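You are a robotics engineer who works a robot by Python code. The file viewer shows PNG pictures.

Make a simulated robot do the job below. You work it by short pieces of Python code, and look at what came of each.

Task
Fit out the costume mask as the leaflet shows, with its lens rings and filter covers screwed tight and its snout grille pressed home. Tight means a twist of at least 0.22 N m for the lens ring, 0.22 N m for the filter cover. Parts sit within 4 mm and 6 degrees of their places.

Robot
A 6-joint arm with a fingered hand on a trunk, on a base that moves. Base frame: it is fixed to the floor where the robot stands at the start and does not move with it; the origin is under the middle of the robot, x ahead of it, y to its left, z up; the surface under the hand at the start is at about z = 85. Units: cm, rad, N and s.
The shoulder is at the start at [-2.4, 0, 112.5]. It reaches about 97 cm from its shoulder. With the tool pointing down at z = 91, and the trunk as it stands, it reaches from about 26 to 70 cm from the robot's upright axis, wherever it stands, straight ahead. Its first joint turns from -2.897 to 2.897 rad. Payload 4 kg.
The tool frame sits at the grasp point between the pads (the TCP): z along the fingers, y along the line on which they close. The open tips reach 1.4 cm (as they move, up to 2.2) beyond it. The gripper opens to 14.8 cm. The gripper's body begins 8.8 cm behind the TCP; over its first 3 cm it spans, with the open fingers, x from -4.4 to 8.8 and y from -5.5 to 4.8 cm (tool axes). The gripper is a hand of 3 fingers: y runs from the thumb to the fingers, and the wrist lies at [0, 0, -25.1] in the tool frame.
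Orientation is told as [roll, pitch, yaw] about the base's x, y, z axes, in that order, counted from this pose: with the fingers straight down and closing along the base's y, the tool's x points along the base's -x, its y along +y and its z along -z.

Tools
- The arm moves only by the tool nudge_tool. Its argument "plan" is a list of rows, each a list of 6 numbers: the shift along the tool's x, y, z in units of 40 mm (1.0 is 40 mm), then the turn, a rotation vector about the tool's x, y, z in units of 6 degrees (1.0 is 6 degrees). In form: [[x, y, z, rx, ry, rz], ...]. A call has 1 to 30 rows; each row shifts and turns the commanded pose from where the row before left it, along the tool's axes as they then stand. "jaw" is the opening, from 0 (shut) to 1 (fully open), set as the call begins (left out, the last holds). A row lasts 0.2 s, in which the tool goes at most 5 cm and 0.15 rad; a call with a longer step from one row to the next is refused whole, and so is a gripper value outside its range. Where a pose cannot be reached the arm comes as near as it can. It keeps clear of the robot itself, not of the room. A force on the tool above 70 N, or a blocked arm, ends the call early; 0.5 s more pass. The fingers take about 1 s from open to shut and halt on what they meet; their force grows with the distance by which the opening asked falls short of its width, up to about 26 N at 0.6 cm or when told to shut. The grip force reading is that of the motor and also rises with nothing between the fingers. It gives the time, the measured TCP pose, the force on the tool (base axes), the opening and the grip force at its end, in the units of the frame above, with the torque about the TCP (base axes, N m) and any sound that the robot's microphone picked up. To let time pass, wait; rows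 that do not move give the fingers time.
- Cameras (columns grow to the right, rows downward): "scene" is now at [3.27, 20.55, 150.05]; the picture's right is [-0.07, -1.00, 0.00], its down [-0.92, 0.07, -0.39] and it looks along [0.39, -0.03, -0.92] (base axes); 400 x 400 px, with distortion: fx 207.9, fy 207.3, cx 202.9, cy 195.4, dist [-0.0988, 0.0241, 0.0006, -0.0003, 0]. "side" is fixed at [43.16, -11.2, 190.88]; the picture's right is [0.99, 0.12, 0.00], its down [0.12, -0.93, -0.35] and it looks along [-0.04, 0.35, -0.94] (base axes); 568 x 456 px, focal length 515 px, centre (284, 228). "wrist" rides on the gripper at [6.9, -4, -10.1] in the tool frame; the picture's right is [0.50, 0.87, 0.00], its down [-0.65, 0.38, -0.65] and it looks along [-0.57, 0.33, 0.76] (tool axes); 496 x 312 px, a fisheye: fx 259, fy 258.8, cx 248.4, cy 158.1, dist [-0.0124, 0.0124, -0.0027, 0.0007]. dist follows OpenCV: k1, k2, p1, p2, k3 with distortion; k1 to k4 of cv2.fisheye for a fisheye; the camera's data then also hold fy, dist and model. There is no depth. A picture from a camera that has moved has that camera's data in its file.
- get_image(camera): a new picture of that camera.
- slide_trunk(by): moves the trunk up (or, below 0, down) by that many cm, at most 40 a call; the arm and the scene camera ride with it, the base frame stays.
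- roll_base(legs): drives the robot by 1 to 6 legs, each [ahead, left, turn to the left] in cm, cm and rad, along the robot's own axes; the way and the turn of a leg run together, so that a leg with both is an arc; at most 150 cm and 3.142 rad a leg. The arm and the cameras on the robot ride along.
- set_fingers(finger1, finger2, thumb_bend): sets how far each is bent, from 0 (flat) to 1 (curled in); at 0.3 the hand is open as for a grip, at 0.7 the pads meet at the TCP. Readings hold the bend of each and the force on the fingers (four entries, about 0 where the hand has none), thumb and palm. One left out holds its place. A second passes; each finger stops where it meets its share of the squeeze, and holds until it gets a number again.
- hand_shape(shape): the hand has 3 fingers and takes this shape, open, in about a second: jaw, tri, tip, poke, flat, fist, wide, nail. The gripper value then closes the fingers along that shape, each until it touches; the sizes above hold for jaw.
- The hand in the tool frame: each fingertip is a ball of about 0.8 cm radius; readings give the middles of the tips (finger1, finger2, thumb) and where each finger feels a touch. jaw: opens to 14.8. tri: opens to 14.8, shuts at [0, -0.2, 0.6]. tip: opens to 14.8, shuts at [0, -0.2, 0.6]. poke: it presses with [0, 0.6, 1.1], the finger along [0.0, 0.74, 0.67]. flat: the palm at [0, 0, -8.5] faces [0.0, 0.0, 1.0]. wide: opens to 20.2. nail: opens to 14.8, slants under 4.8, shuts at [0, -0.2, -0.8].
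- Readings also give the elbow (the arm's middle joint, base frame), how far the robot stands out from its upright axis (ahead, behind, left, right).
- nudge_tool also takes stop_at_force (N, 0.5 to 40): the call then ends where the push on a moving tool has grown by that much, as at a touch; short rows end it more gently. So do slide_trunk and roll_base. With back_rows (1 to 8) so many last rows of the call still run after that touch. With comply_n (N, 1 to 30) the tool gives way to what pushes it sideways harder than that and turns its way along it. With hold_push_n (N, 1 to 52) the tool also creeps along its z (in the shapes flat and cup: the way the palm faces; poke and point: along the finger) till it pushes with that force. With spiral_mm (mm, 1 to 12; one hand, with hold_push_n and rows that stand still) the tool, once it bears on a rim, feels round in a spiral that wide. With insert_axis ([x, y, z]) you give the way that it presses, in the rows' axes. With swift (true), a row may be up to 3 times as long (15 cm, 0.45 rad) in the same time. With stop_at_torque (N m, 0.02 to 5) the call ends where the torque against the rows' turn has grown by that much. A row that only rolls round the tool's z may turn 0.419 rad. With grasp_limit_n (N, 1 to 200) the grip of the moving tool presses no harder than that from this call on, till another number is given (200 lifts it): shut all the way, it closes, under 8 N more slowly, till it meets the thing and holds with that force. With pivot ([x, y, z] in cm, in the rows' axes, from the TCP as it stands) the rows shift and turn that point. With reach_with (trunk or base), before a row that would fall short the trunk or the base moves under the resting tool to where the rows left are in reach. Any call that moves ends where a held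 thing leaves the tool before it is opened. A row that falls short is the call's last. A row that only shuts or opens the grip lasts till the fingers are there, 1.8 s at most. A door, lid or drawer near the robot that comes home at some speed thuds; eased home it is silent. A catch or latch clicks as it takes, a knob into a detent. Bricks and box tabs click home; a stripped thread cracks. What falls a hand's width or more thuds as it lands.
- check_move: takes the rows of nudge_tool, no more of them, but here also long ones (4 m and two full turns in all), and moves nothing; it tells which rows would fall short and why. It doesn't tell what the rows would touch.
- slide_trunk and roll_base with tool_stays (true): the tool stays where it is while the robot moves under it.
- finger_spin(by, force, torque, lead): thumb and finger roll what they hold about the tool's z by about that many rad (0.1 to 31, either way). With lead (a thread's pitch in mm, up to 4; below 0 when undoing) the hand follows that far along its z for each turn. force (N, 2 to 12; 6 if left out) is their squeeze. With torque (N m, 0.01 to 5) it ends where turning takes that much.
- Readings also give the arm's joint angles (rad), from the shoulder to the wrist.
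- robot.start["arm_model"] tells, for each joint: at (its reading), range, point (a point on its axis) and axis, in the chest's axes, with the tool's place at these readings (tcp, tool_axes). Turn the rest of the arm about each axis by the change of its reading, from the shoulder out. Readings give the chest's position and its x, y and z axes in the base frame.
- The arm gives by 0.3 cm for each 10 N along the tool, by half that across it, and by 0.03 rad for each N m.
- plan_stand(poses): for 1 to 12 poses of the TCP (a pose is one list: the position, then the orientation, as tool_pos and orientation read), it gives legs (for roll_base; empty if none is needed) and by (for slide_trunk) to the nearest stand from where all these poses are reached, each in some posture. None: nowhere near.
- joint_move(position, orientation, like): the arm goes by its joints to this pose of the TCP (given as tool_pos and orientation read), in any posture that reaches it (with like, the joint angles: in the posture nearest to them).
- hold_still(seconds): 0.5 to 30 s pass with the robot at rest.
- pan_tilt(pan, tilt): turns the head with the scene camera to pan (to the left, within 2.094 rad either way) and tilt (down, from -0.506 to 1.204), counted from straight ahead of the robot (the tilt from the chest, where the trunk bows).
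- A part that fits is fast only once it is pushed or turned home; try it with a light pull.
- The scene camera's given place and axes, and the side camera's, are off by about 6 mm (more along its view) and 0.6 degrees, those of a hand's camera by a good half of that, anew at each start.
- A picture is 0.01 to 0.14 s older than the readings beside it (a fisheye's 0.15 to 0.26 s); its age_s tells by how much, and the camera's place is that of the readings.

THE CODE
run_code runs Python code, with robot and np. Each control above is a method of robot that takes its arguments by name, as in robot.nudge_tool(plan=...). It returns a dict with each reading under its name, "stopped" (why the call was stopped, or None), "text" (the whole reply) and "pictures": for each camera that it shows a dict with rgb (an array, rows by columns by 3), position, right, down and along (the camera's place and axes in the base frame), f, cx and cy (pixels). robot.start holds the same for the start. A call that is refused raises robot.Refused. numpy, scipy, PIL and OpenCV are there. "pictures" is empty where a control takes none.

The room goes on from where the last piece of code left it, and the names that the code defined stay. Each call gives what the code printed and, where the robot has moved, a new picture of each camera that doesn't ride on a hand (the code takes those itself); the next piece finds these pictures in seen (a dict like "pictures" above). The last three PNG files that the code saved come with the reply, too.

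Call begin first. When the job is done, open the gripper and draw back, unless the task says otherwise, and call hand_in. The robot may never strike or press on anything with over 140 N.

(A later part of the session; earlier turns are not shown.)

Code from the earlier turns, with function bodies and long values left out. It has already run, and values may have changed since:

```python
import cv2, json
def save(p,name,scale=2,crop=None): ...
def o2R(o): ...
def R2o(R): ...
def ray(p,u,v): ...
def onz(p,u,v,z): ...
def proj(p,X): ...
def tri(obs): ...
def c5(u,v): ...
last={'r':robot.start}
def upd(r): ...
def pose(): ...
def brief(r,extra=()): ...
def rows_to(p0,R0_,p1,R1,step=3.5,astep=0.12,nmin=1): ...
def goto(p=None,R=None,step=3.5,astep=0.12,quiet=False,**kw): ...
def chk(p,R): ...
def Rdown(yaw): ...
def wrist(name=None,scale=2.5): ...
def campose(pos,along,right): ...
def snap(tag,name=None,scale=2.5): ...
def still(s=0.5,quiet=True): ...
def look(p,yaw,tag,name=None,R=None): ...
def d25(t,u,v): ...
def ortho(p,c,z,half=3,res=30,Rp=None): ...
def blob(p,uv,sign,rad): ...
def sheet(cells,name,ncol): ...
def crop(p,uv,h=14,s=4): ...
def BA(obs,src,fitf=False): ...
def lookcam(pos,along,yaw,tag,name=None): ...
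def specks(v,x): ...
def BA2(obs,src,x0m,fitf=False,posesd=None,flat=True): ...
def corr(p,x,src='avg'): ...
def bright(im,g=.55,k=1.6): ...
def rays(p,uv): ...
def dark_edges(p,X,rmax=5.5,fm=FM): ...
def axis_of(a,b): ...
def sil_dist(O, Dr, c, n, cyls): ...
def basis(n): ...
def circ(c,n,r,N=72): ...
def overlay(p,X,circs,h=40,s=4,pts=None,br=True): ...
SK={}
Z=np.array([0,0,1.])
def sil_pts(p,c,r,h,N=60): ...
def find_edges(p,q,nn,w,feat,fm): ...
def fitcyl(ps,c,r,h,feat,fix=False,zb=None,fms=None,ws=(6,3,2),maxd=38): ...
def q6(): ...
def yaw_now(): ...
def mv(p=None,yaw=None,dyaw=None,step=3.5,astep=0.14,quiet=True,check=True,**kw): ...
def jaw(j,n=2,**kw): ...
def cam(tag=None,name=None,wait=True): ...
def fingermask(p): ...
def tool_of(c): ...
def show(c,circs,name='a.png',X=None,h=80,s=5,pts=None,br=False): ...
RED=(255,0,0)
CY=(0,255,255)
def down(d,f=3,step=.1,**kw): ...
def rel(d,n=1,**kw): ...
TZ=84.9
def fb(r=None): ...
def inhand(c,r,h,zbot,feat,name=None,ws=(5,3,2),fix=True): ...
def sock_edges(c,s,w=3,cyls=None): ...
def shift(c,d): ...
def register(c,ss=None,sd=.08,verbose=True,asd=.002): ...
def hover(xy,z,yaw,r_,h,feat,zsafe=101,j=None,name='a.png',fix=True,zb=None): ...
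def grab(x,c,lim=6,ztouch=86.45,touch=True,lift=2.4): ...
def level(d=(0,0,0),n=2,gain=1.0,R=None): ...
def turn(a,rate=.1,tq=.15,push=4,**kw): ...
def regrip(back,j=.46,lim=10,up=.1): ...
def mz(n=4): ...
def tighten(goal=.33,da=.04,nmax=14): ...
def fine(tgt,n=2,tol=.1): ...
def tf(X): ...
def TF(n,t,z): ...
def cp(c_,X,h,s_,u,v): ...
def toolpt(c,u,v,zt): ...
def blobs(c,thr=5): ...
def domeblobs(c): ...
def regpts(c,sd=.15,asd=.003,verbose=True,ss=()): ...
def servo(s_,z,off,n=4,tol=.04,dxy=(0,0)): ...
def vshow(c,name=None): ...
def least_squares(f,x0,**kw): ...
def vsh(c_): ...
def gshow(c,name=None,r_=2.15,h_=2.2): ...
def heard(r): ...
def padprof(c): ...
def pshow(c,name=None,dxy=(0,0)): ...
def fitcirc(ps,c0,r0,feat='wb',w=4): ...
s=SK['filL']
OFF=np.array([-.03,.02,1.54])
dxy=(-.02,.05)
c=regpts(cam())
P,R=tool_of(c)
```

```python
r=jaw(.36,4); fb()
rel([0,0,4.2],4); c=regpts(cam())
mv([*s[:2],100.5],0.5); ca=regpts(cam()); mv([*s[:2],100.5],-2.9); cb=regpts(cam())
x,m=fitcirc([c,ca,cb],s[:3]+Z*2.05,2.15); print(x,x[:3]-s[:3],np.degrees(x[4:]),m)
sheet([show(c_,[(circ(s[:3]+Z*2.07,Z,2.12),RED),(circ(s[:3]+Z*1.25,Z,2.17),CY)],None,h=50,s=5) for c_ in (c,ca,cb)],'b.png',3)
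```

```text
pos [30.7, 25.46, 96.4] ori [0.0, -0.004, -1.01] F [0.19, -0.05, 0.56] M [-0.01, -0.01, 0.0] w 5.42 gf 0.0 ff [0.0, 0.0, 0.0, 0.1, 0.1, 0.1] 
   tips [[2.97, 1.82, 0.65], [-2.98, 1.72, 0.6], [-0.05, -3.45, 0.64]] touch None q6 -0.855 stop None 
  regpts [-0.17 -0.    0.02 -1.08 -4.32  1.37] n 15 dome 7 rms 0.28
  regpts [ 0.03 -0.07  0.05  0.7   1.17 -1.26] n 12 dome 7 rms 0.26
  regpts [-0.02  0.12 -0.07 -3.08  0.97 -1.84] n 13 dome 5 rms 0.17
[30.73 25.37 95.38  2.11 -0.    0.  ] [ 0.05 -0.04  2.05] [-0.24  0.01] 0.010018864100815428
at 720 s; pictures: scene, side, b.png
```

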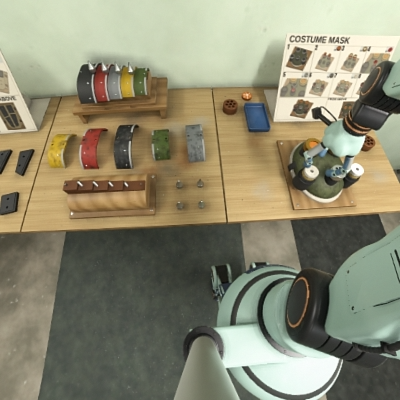

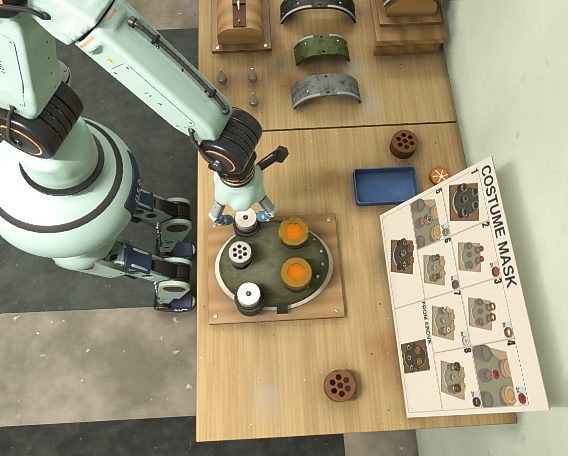

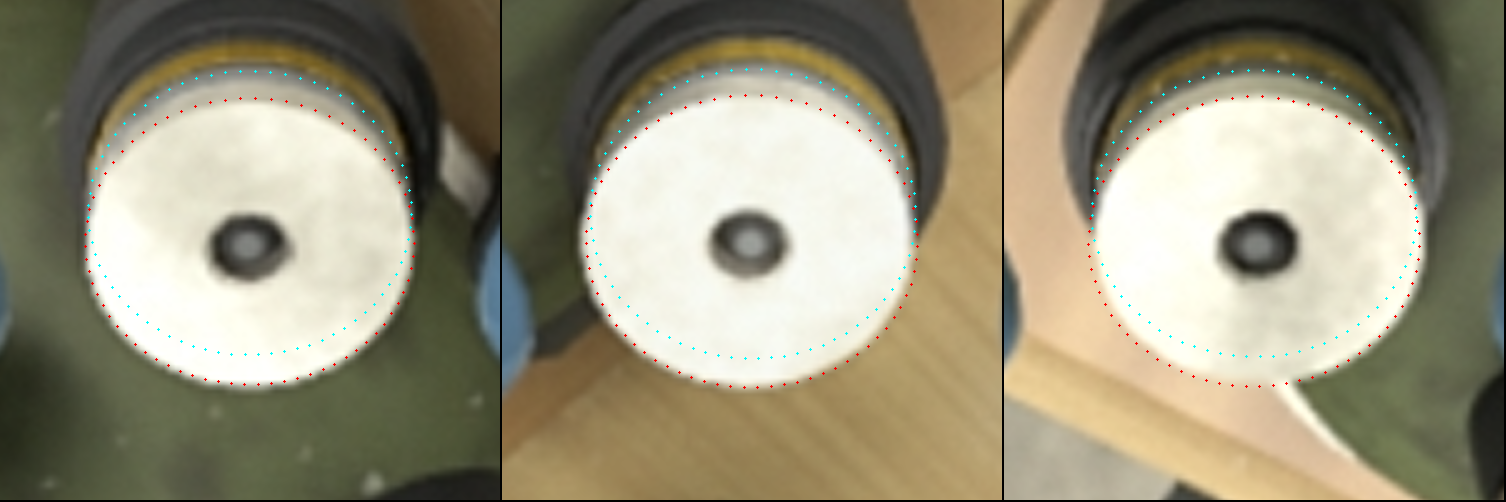

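```python
mv([45,38,102],-0.87,jaw=.50); mv([63,51.35,94],-0.87)
x,c=hover([63,51.35],91.5,-0.87,2.95,3.1,'brown',zsafe=93,name='a.png',fix=False); CO=x; fb()
```

```text
fit [63.15 51.26  2.98  3.01] 0.014 60 tool [63.11 51.21 91.5 ] [63.01, 51.16, 91.65]
  pos [63.01, 51.16, 91.65] ori [0.003, 0.0, -0.876] F [-0.19, 0.16, 0.22] M [-0.04, 0.03, 0.02] w 7.34 gf 0.2 ff [0.1, 0.0, 0.0, 0.0, 0.0, 0.0] 
   tips [[3.94, 2.21, 0.62], [-3.91, 2.21, 0.58], [0.0, -4.39, 0.55]] touch None q6 -0.443 stop None
at 727 s; pictures: scene, side, a.png
```

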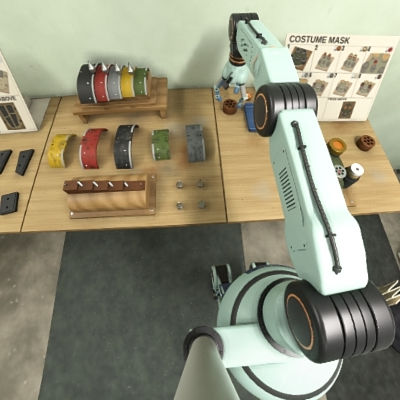

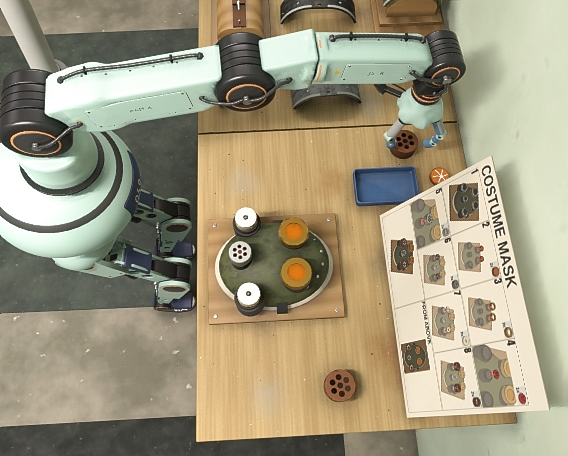

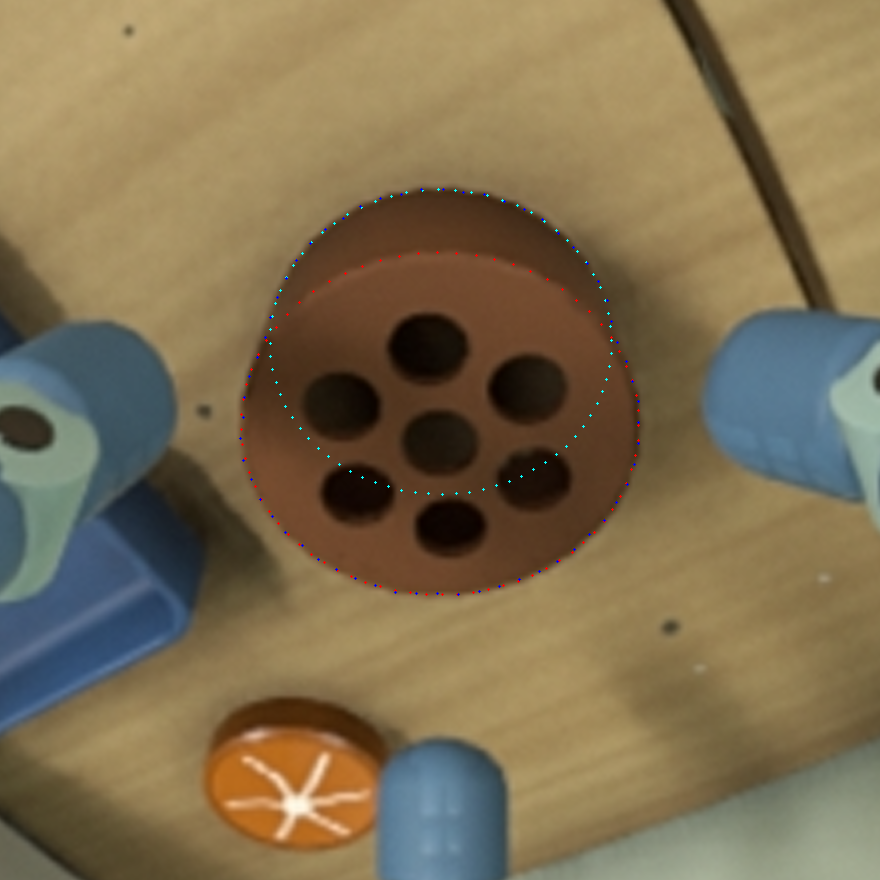

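```python
fine([CO[0]-.03,CO[1]+.02,87.95],n=3); z0=last['r']['tool_pos'][2]
jaw(0,4,grasp_limit_n=10); fb()
rel([0,0,4],5); fb()
c1=cam(); OFF,xx,m,im=inhand(c1,2.97,3.03,z0-TZ,'brown','b.png'); print(OFF,xx,z0)
```

```text
fine [63.11 51.21 91.62] [ 1.8  -0.5  -0.88] err [ 0.01  0.08 -3.67]
  fine [63.19 51.23 87.8 ] [ 2.6  -0.5  -0.88] err [-0.07  0.05  0.15]
  fine [63.14 51.42 87.96] [ 2.3  -0.4  -0.88] err [-0.02 -0.13 -0.01]
  fine [63.16 51.23 87.91] [ 1.6  -0.2  -0.88] err [-0.04  0.05  0.04]
  pos [63.07, 51.28, 87.86] ori [0.003, 0.0, -0.876] F [-0.03, 0.06, 0.21] M [0.0, 0.01, 0.05] w 5.53 gf 10.3 ff [8.4, 8.3, 0.0, 0.1, 8.1, 0.1] 
   tips [[3.09, 1.77, 0.48], [-3.08, 1.71, 0.6], [-0.06, -3.54, 0.49]] touch [[2.56, 1.4, 0.58], [-2.5, 1.49, 0.58], [-0.05, -2.98, 0.54]] q6 -0.443 stop None 
  pos [63.08, 51.28, 91.85] ori [0.003, 0.0, -0.876] F [-0.3, 0.1, 0.5] M [-0.02, 0.0, 0.02] w 5.53 gf 10.0 ff [8.4, 8.3, 0.0, 0.0, 8.1, 0.1] 
   tips [[3.09, 1.77, 0.48], [-3.08, 1.71, 0.6], [-0.06, -3.54, 0.49]] touch [[2.62, 1.46, 0.67], [-2.5, 1.47, 0.6], [-0.15, -2.83, 0.49]] q6 -0.443 stop None 
[0.1  0.08 2.98] [-0.1   0.08  2.96  3.03] 87.88
at 735 s; pictures: scene, side, b.png
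```

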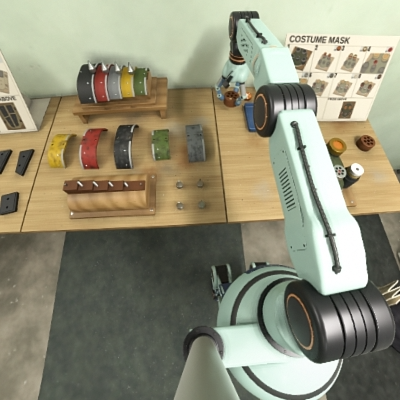

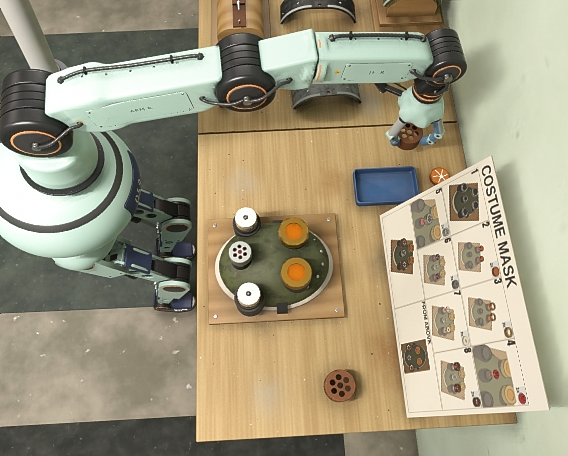

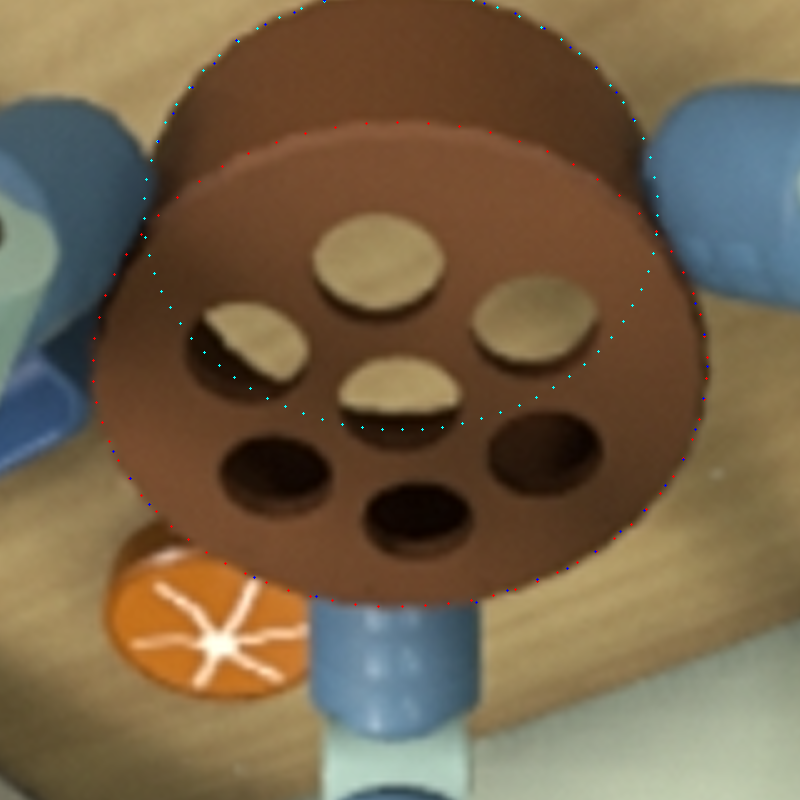

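```python
s=SK['filL']; mv([58,49,97]); mv([42,36,103]); mv([*s[:2],103],0.85); fb()
c=servo('filL',99.6,OFF,tol=.05,n=1); c=servo('filL',98.8,OFF,tol=.05,n=3); 
def cshow(c,name=None):
    P,R=tool_of(c); B=P+R@OFF
    return show(c,[(circ(s[:3],Z,s[3]),(0,255,0)),(circ(s[:3]-Z*s[5],Z,s[4]),CY),(circ(s[:3]+Z*2.06,Z,2.12),(255,0,255)),(circ(B,Z,2.96),(255,255,0)),(circ(B+Z*3.03,Z,2.96),RED)],name,X=B,h=90,s=5)
cshow(c,'a.png'); fb()
```

```text
pos [30.7, 25.49, 102.88] ori [0.002, 0.004, 0.853] F [-0.8, 0.5, -0.4] M [0.03, 0.0, -0.01] w 5.52 gf 10.1 ff [7.9, 9.0, 0.1, 0.0, 8.2, 0.1] 
   tips [[3.08, 1.78, 0.44], [-2.94, 1.59, 0.63], [-0.01, -3.4, 0.49]] touch [[2.63, 1.46, 0.54], [-2.51, 1.5, 0.64], [-0.1, -2.9, 0.46]] q6 -2.705 stop None 
  regpts [ 0.12 -0.02  0.07 -0.45  1.34  1.18] n 13 dome 8 rms 0.15
  tool [ 30.81  25.48 102.86] read [30.73, 25.51, 102.87] [0.001, 0.005, 0.851] err [ 0.01 -0.03 -3.26]
  regpts [-0.01 -0.02 -0.03 -0.37  0.25  0.7 ] n 16 dome 8 rms 0.28
  tool [30.83 25.38 99.62] read [30.83, 25.33, 99.69] [0.001, 0.005, 0.851] err [-0.01  0.07 -0.02]
  regpts [-0.02 -0.02 -0.03 -0.54  0.32  0.45] n 16 dome 8 rms 0.28
  tool [30.83 25.38 99.63] read [30.84, 25.33, 99.69] [0.001, 0.005, 0.851] err [-0.01  0.07 -0.83]
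  regpts [ 0.09 -0.01  0.03  0.38  1.45  2.04] n 15 dome 8 rms 0.28
  tool [30.74 25.44 98.78] read [30.71, 25.49, 98.69] [0.001, 0.005, 0.851] err [0.08 0.   0.02]
  regpts [-0.12 -0.02 -0.05 -1.45  1.83  2.1 ] n 16 dome 8 rms 0.28
  tool [30.75 25.45 98.79] read [30.88, 25.53, 98.91] [0.003, 0.006, 0.851] err [0.08 0.   0.01]
  regpts [-0.01 -0.05  0.01 -0.49  1.94  1.46] n 15 dome 8 rms 0.24
  tool [30.92 25.46 98.83] read [30.93, 25.49, 98.88] [0.001, 0.005, 0.852] err [-0.09 -0.01 -0.03]
  pos [30.93, 25.49, 98.88] ori [0.001, 0.005, 0.852] F [0.06, -0.35, -0.26] M [-0.01, 0.01, -0.02] w 5.52 gf 10.0 ff [8.0, 8.3, 0.1, 0.0, 7.9, 0.0] 
   tips [[3.07, 1.79, 0.61], [-2.97, 1.71, 0.6], [-0.01, -3.4, 0.49]] touch [[2.71, 1.37, 0.55], [-2.45, 1.54, 0.55], [-0.06, -2.85, 0.52]] q6 -2.704 stop None
at 747 s; pictures: scene, side, a.png
```

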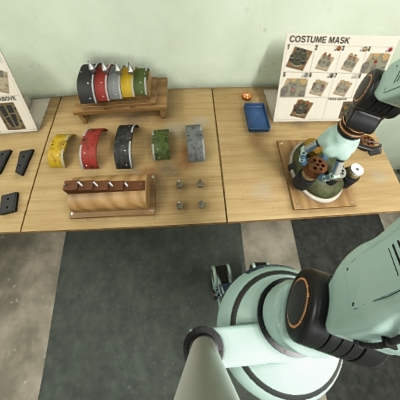

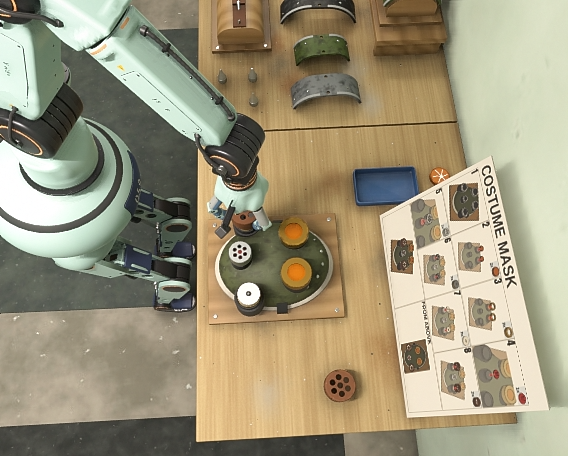

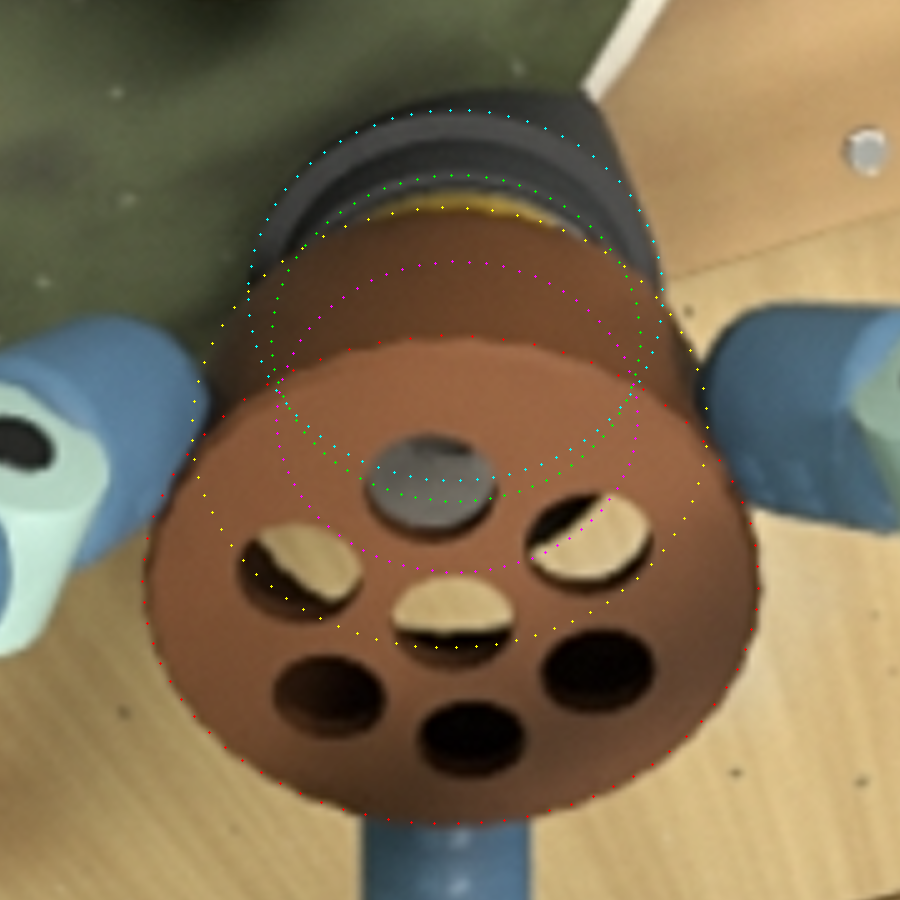

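```python
rel([-.08,0,0],1)
r=down(1.9,2.5,.12); fb()
c=servo('filL',96.95,OFF,tol=.07,n=2)
r=down(1.6,3,.05); fb()
c=regpts(cam()); P,R=tool_of(c); print(P,'bottom vs rim',P[2]-OFF[2]-s[2],s[:2]-(P+R@OFF)[:2]); fb(); cshow(c,'b.png');
```

```text
pos [30.84, 25.42, 96.74] ori [0.004, 0.007, 0.852] F [0.2, 0.7, -0.2] M [0.01, 0.02, 0.01] w 5.53 gf 10.1 ff [8.9, 8.6, 0.2, 0.0, 8.2, 0.1] 
   tips [[3.07, 1.79, 0.61], [-2.97, 1.71, 0.6], [-0.01, -3.4, 0.49]] touch [[2.61, 1.48, 0.61], [-2.48, 1.48, 0.65], [-0.11, -2.84, 0.56]] q6 -2.709 stop None 
  regpts [ 0.05 -0.03  0.04  0.14  1.    1.67] n 14 dome 6 rms 0.28
  tool [30.81 25.41 96.74] read [30.84, 25.42, 96.75] [0.001, 0.006, 0.852] err [0.01 0.04 0.21]
  pos [30.78, 25.48, 96.01] ori [0.001, 0.006, 0.852] F [0.1, -2.0, -0.9] M [0.0, -0.03, -0.01] w 5.5 gf 10.0 ff [9.0, 7.8, 0.1, 0.1, 8.2, 0.0] 
   tips [[3.07, 1.79, 0.61], [-2.97, 1.71, 0.6], [-0.01, -3.4, 0.49]] touch [[2.69, 1.41, 0.63], [-2.6, 1.52, 0.62], [-0.08, -2.88, 0.5]] q6 -2.71 stop stopped in row 18: the force on the tool changed by as much as was asked; the commanded pose now lies on the row's line, as far along as the tool got 
  regpts [ 0.03 -0.06 -0.04 -0.13  0.85 -0.32] n 13 dome 6 rms 0.32
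[30.83 25.42 95.96] bottom vs rim -0.35097240492538617 [-0.    0.03]
  pos [30.78, 25.48, 96.01] ori [0.001, 0.006, 0.852] F [-0.15, -1.22, -0.33] M [-0.02, 0.04, -0.05] w 5.5 gf 10.0 ff [8.9, 7.8, 0.0, 0.0, 8.3, 0.1] 
   tips [[3.07, 1.79, 0.61], [-2.97, 1.71, 0.6], [-0.01, -3.4, 0.49]] touch [[2.65, 1.41, 0.62], [-2.56, 1.56, 0.63], [-0.09, -2.9, 0.49]] q6 -2.71 stop None
at 757 s; pictures: scene, side, b.png
```

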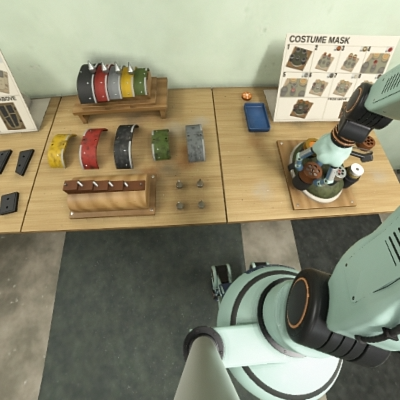

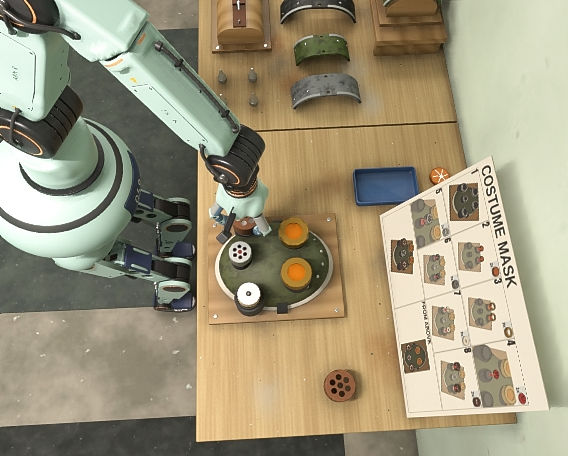

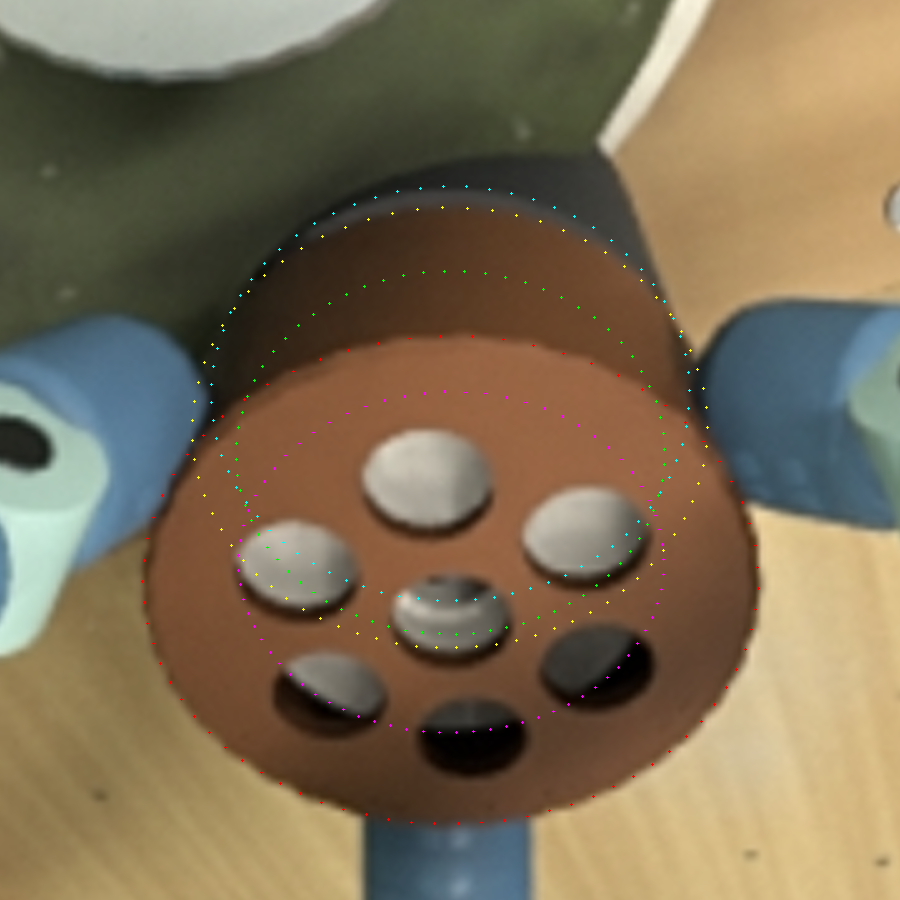

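```python
def run(q_end,rate=.07,piv=None,stretch=.5):
    while q6()<q_end-.05:
        r=turn(min(stretch,q_end-q6()),rate,tq=.15,push=3,**({'pivot':piv} if piv else {}))
        if r['stopped'] or r['moment'][2]>.125: return False
    return True
ok=run(2.85,piv=[.08,.06,0]); still(); fb()
```

```text
q6 -2.225 pos [30.8, 25.33, 95.91] ori [0.001, 0.002, 0.356] F [-0.1, -0.9, 2.0] M [0.03, 0.02, 0.07] ff [8.9, 7.9, 0.1, 0.1, 7.9, 0.1] stop None {}
q6 -1.730 pos [30.77, 25.3, 95.88] ori [0.0, 0.005, -0.144] F [-1.1, 0.1, 2.9] M [0.02, -0.04, 0.09] ff [8.9, 8.0, 0.1, 0.0, 8.0, 0.1] stop None {}
q6 -1.216 pos [30.74, 25.43, 95.87] ori [-0.002, 0.001, -0.653] F [0.0, -0.5, 2.9] M [0.05, -0.03, 0.05] ff [8.9, 8.1, 0.1, 0.0, 8.0, 0.1] stop None {}
q6 -0.719 pos [30.72, 25.43, 95.84] ori [-0.002, -0.001, -1.151] F [-0.4, 0.0, 3.2] M [0.02, -0.03, 0.05] ff [9.8, 8.3, 0.0, 0.0, 7.9, 0.0] stop None {}
q6 -0.227 pos [30.7, 25.45, 95.82] ori [-0.004, 0.001, -1.644] F [0.8, 0.0, 0.8] M [-0.02, -0.04, 0.01] ff [9.5, 8.4, 0.0, 0.1, 8.2, 0.0] stop None {}
q6 0.014 pos [30.65, 25.33, 95.88] ori [-0.002, -0.003, -1.88] F [0.7, 0.3, 0.8] M [-0.02, 0.04, 0.0] ff [8.5, 9.0, 0.1, 0.0, 8.6, 0.0] stop stopped in row 6: the torque grew by the amount asked; the commanded pose is now the measured one {'heard': 'pop', 'stopped in row 6': 'the torque grew by the amount asked; the commanded pose is now the measured one'}
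  pos [30.65, 25.33, 95.88] ori [-0.002, -0.003, -1.88] F [0.06, 1.12, 0.37] M [0.0, 0.01, -0.03] w 5.51 gf 10.3 ff [8.4, 9.0, 0.0, 0.0, 8.7, 0.0] 
   tips [[3.01, 1.82, 0.49], [-2.97, 1.71, 0.6], [-0.01, -3.4, 0.49]] touch [[2.62, 1.51, 0.51], [-2.45, 1.52, 0.57], [-0.12, -2.95, 0.54]] q6 0.014 stop None
at 768 s; pictures: scene, side
```

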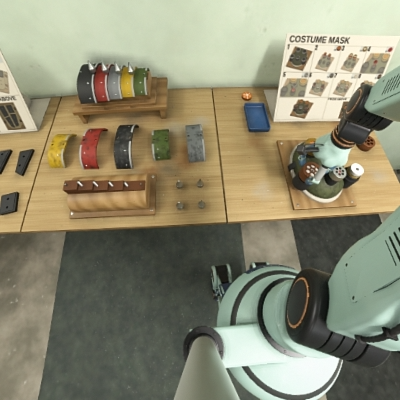

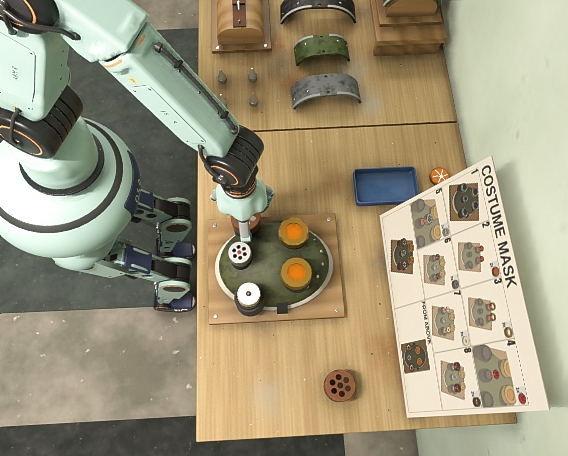

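```python
c=regpts(cam(name='w.png')); fb()
sd_=robot.get_image(camera='side')['pictures']['side']; sc_=robot.get_image(camera='scene')['pictures']['scene']
a=cv2.resize(sd_['rgb'][200:300,195:295],None,fx=8,fy=8,interpolation=cv2.INTER_CUBIC); b=cv2.resize(sc_['rgb'][135:215,285:365],None,fx=10,fy=10,interpolation=cv2.INTER_CUBIC); sheet([a,b],'a.png',2)
sn=SK['snout']; show(c,[(circ(sn[:3]+Z*1.28,Z,2.15),RED),(circ(sn[:3]-Z*.95,Z,2.15),CY)],'b.png',h=70,s=6);
```

```text
regpts [-0.08  0.07 -0.14 -1.33 -0.75  0.12] n 10 dome 4 rms 0.27
  pos [30.65, 25.33, 95.88] ori [-0.002, -0.003, -1.88] F [-0.01, 0.91, 0.5] M [0.0, -0.02, 0.01] w 5.51 gf 10.1 ff [8.4, 8.9, 0.0, 0.1, 8.8, 0.0] 
   tips [[3.01, 1.82, 0.49], [-2.97, 1.71, 0.6], [-0.01, -3.4, 0.49]] touch [[2.57, 1.47, 0.48], [-2.46, 1.45, 0.55], [-0.18, -2.92, 0.48]] q6 0.014 stop None
at 769 s; pictures: scene, side, w.png, a.png, b.png
```

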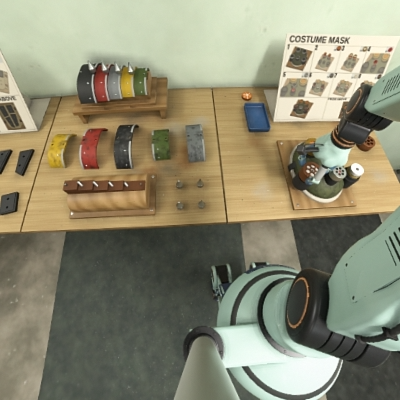

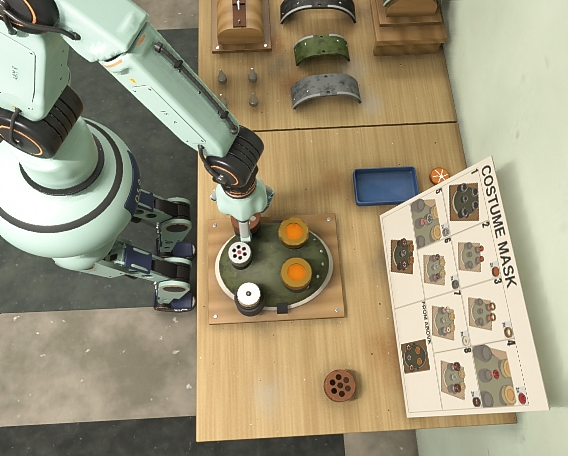

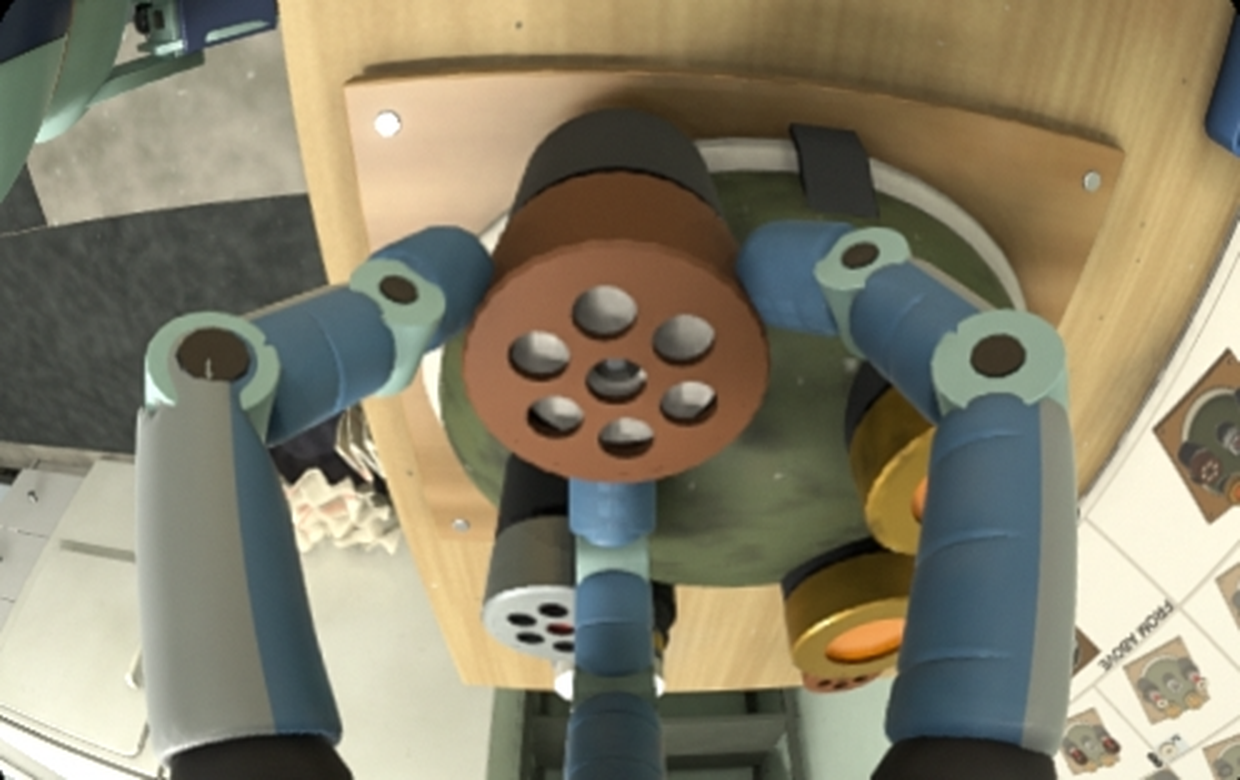

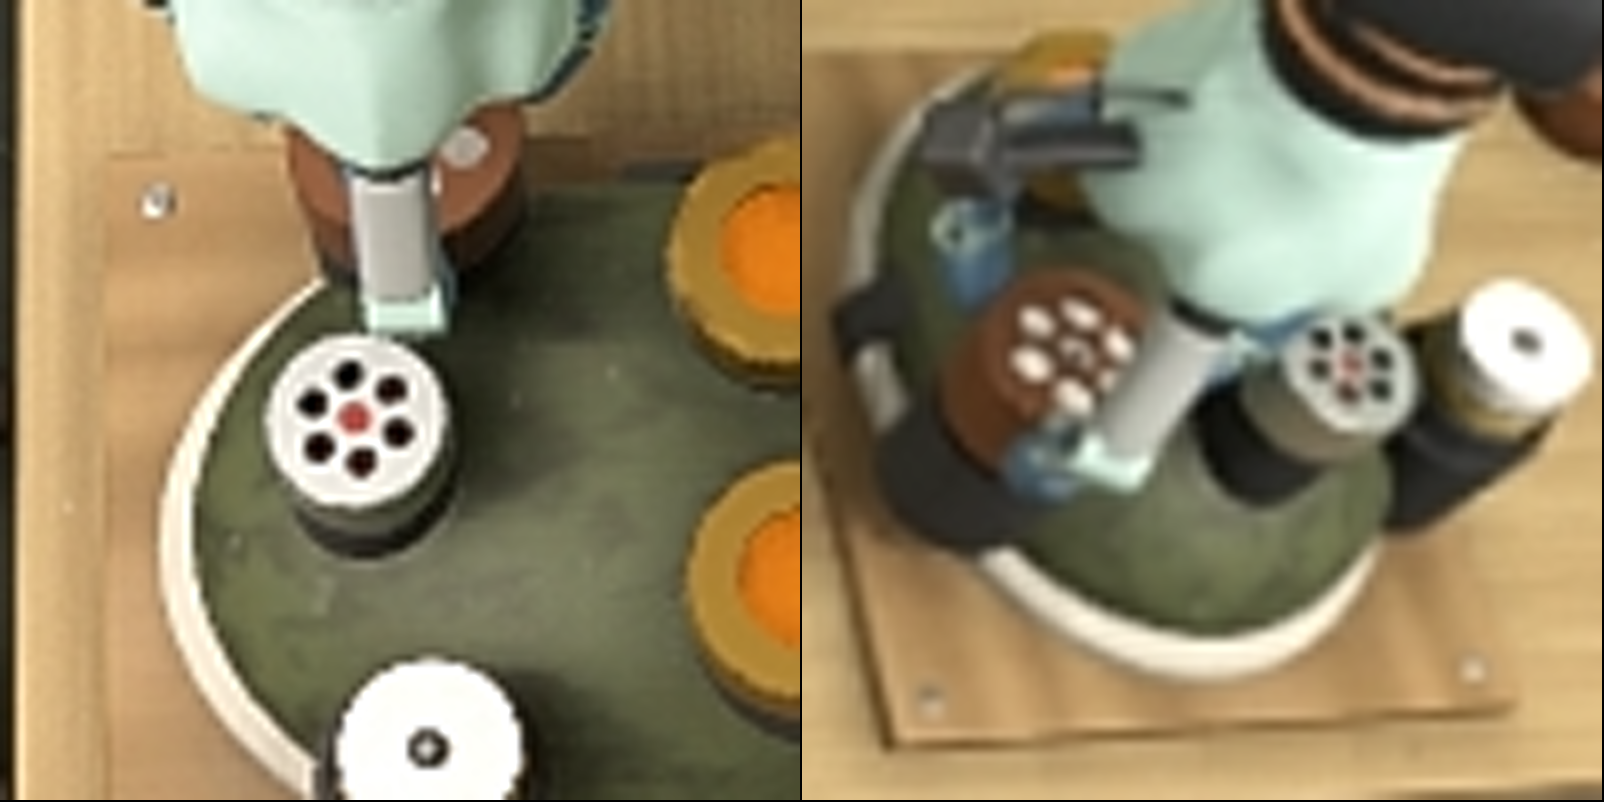

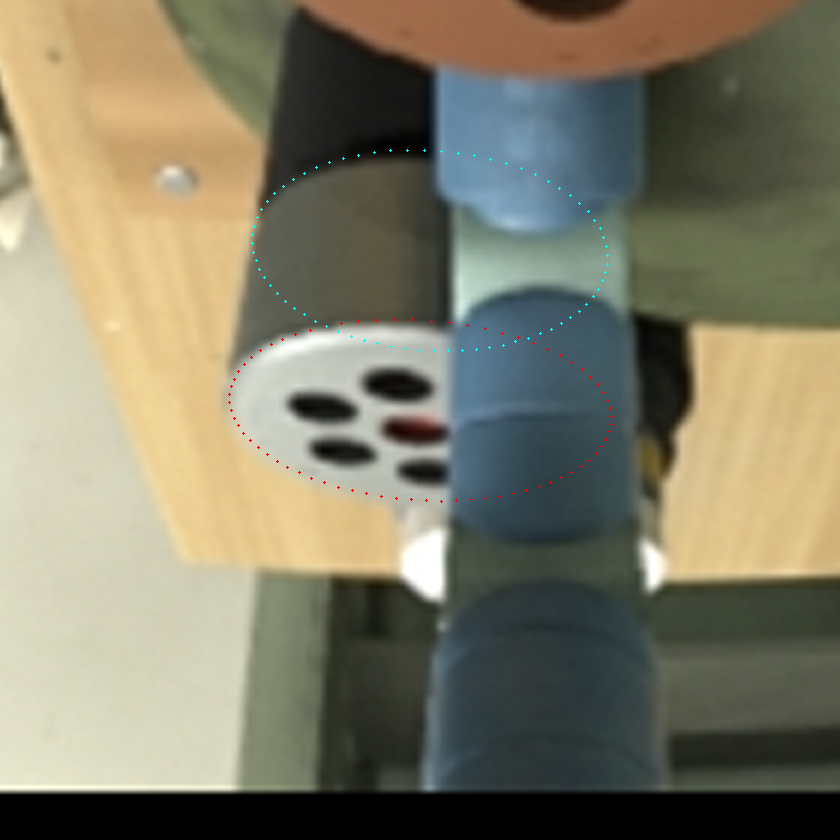

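```python
for i in range(3):
    r=upd(robot.nudge_tool(plan=[[0,0,0,0,0,-.5]]*2+[[0]*6]*4,pivot=[.08,.06,0])); print(q6(),r['tool_pos'],r['mean force'],r['moment'],r['finger forces'],heard(r))
for i in range(6):
    r=upd(robot.nudge_tool(plan=[[0,0,-.06/4,0,0,0]]+[[0]*6]*4)); print(r['tool_pos'],r['mean force'],heard(r))
    if r['mean force'][2]<-2: break
```

```text
-0.091 [30.65, 25.32, 95.88] [-0.29, -0.14, 0.66] [0.0, 0.02, -0.03] [9.0, 8.5, 0.0, 0.1, 8.3, 0.1] []
-0.195 [30.65, 25.31, 95.9] [0.19, -0.31, 0.19] [0.01, 0.01, -0.04] [8.8, 8.3, 0.1, 0.0, 8.2, 0.0] []
-0.302 [30.65, 25.32, 95.9] [0.03, 0.04, 0.08] [0.0, -0.02, 0.01] [8.3, 8.7, 0.1, 0.0, 8.3, 0.0] []
[30.65, 25.31, 95.9] [0.1, -0.24, 0.29] []
[30.69, 25.3, 95.93] [-2.15, -0.45, -2.81] []
at 775 s; pictures: scene, side
```

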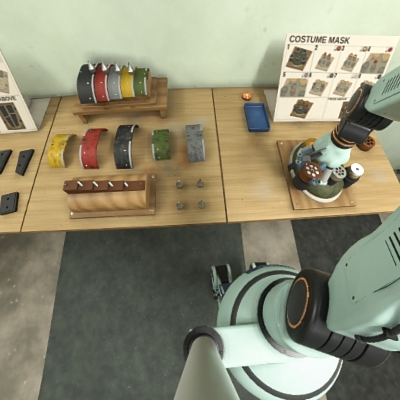

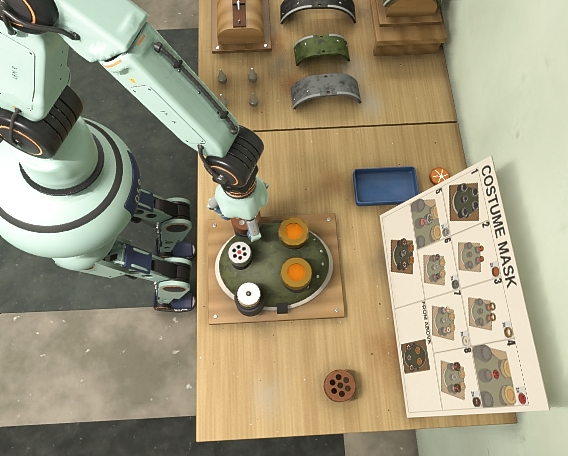

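```python
upd(robot.nudge_tool(plan=[[0,0,.06/4,0,0,0]]+[[0,0,0,0,0,-.5]]*3+[[0]*6]*2)); fb()
r=jaw(.43,4); fb(); print(heard(r))
rel([0,0,5.5],5)
sn=SK['snout']; mv([*sn[:2],101.5],-1.45); ca=regpts(cam()); mv([*sn[:2],101.5],-3.3); cb=regpts(cam()); mv([*sn[:2],101.5],0.0); cc_=regpts(cam())
x,m=fitcirc([ca,cb,cc_],sn[:3]+Z*1.3,2.15); print(x,x[:3]-sn[:3],np.degrees(x[4:]),m)
sheet([show(c_,[(circ(sn[:3]+Z*1.3,Z,2.15),RED),(circ(sn[:3]-Z*.9,Z,2.15),CY)],None,h=55,s=5) for c_ in (ca,cb,cc_)],'b.png',3)
```

```text
pos [30.65, 25.29, 95.93] ori [0.001, -0.002, -1.407] F [0.76, 0.25, -2.02] M [0.03, 0.0, -0.01] w 5.53 gf 10.0 ff [8.7, 8.9, 0.0, 0.0, 7.9, 0.1] 
   tips [[3.03, 1.82, 0.6], [-2.97, 1.71, 0.6], [-0.01, -3.4, 0.49]] touch [[2.66, 1.52, 0.54], [-2.49, 1.53, 0.57], [-0.17, -2.87, 0.55]] q6 -0.464 stop None 
  pos [30.64, 25.34, 95.83] ori [0.001, -0.002, -1.407] F [0.32, -0.04, -0.28] M [0.0, -0.01, 0.02] w 6.29 gf 0.1 ff [0.1, 0.0, 0.1, 0.1, 0.1, 0.0] 
   tips [[3.41, 2.02, 0.57], [-3.4, 1.92, 0.6], [-0.05, -4.0, 0.67]] touch None q6 -0.464 stop None 
[]
  regpts [-0.13 -0.    0.01 -0.07 -2.05 -1.5 ] n 9 dome 6 rms 0.22
  regpts [-0.03  0.14 -0.01 -1.67 -0.39 -1.15] n 12 dome 4 rms 0.13
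  regpts [-0.01 -0.03  0.03  2.04 -0.91 -1.  ] n 12 dome 5 rms 0.35
[30.8  17.49 96.93  2.16 -0.04 -0.02] [-0.1  -0.06  1.34] [-2.08 -0.99] 0.01999863734574614
at 790 s; pictures: scene, side, b.png
```

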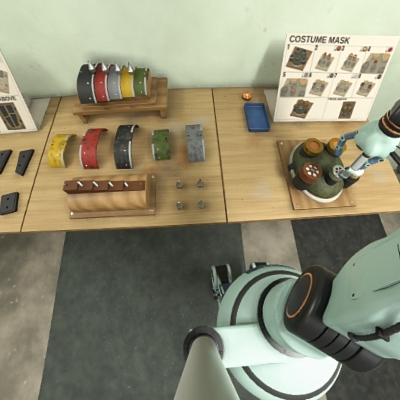

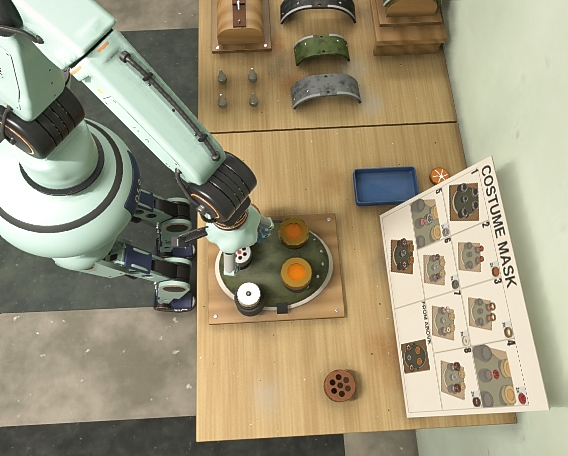

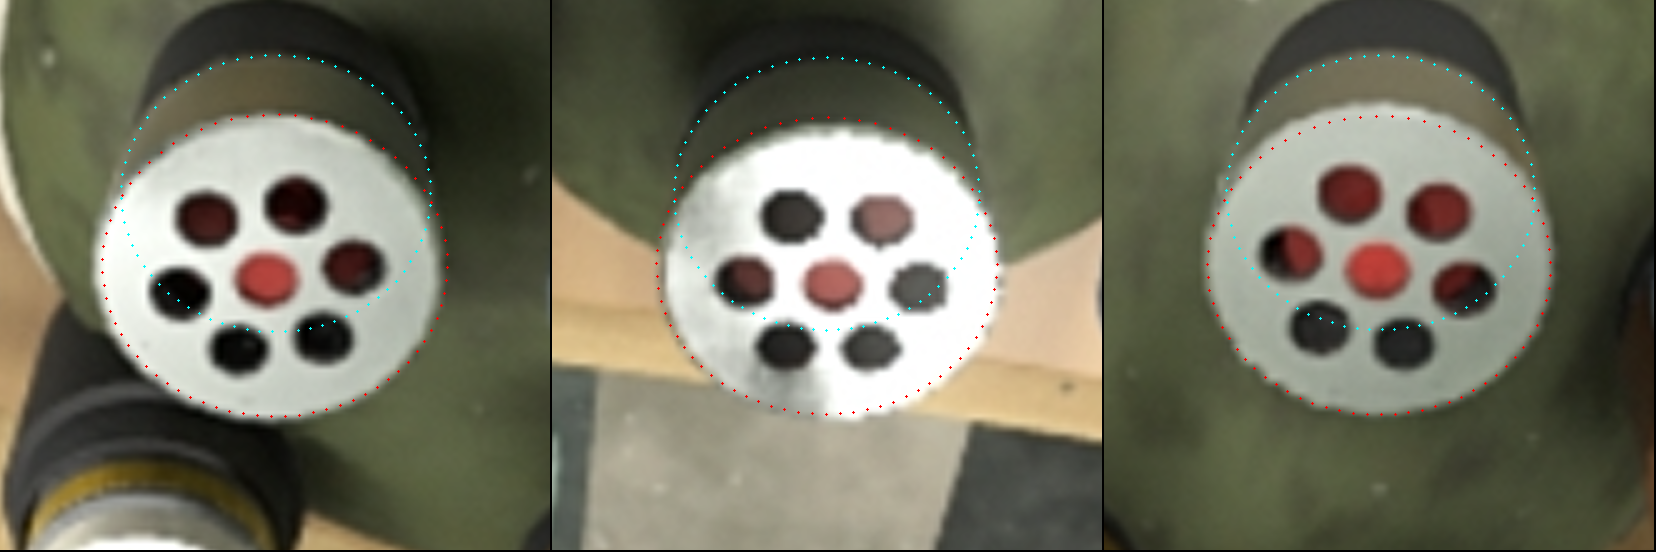

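```python
print(pose())
c=cam(name='now.png')
```

```text
(array([ 30.94,  17.56, 101.59]), array([[-1.,  0.,  0.],
       [ 0.,  1., -0.],
       [-0., -0., -1.]]))
at 791 s; pictures: scene, side, now.png
```

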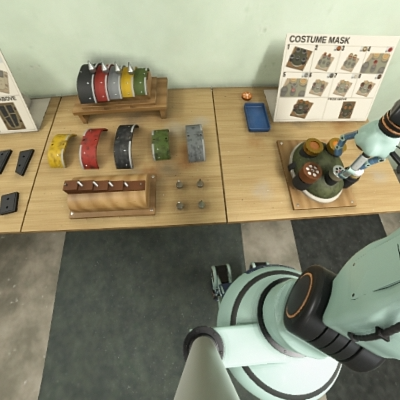

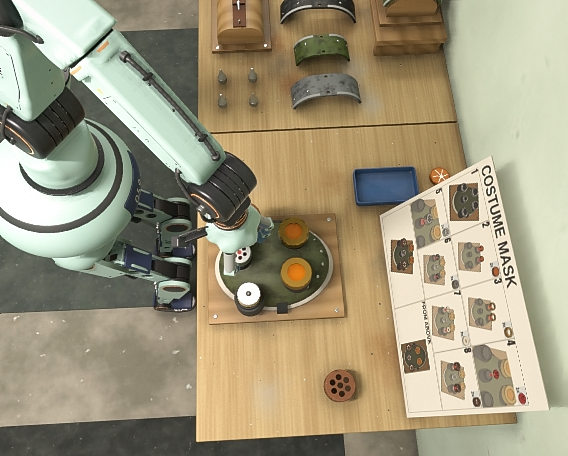

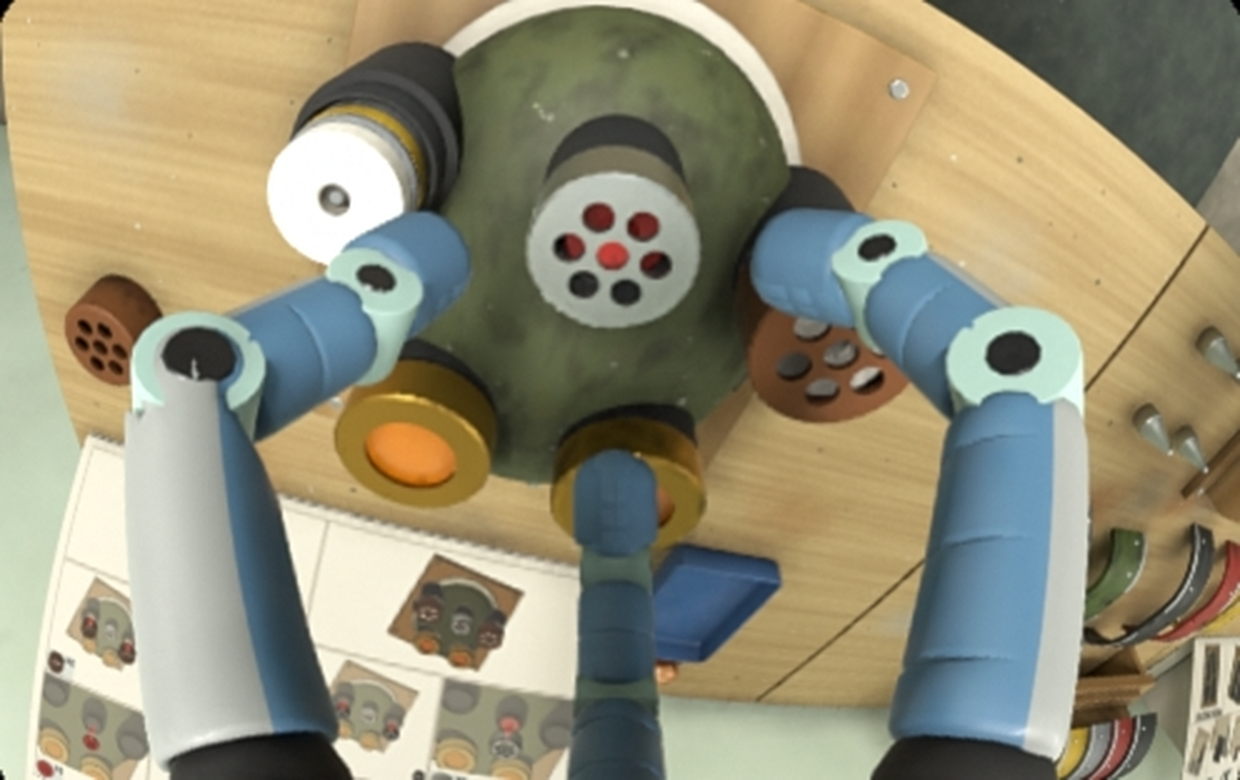

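```python
r=mv([30.9,17.55,99.5],-0.35,jaw=.36); fb()
c=fine([30.88,17.53,99.0],2,.08)
r=down(2.35,3,.15); brief(r); fb()
c=cam(name='a.png'); print(tool_of(regpts(c))[0])
```

```text
pos [30.74, 17.56, 99.43] ori [-0.003, 0.005, -0.341] F [-0.2, 0.0, -0.4] M [0.0, 0.01, 0.0] w 5.15 gf 0.0 ff [0.0, 0.0, 0.0, 0.0, 0.0, 0.2] 
   tips [[3.06, 1.58, 0.64], [-3.03, 1.74, 0.58], [-0.04, -3.35, 0.7]] touch None q6 -1.73 stop None 
  fine [30.81 17.51 99.5 ] [-3.8   4.   -0.34] err [ 0.07  0.02 -0.5 ]
  fine [30.84 17.57 99.03] [-4.3   4.5  -0.34] err [ 0.04 -0.04 -0.03]
t 796.8 pos [30.94, 17.55, 96.61] ori [-0.005, 0.004, -0.341] F [-0.8, -0.3, 0.6] M [-0.03, 0.01, -0.02] w 5.15 gf 0.0 stop None
    joints allow a turn about the tool's z of : [4.712, -1.222]
  pos [30.94, 17.55, 96.61] ori [-0.005, 0.004, -0.341] F [-0.8, -0.3, 0.6] M [-0.03, 0.01, -0.02] w 5.15 gf 0.0 ff [0.0, 0.0, 0.0, 0.0, 0.0, 0.0] 
   tips [[3.06, 1.58, 0.64], [-3.03, 1.74, 0.58], [-0.04, -3.35, 0.7]] touch None q6 -1.738 stop None 
  regpts [ 0.   -0.01 -0.06  1.42  1.83  0.01] n 12 dome 4 rms 0.27
[30.94 17.54 96.48]
at 797 s; pictures: scene, side, a.png
```

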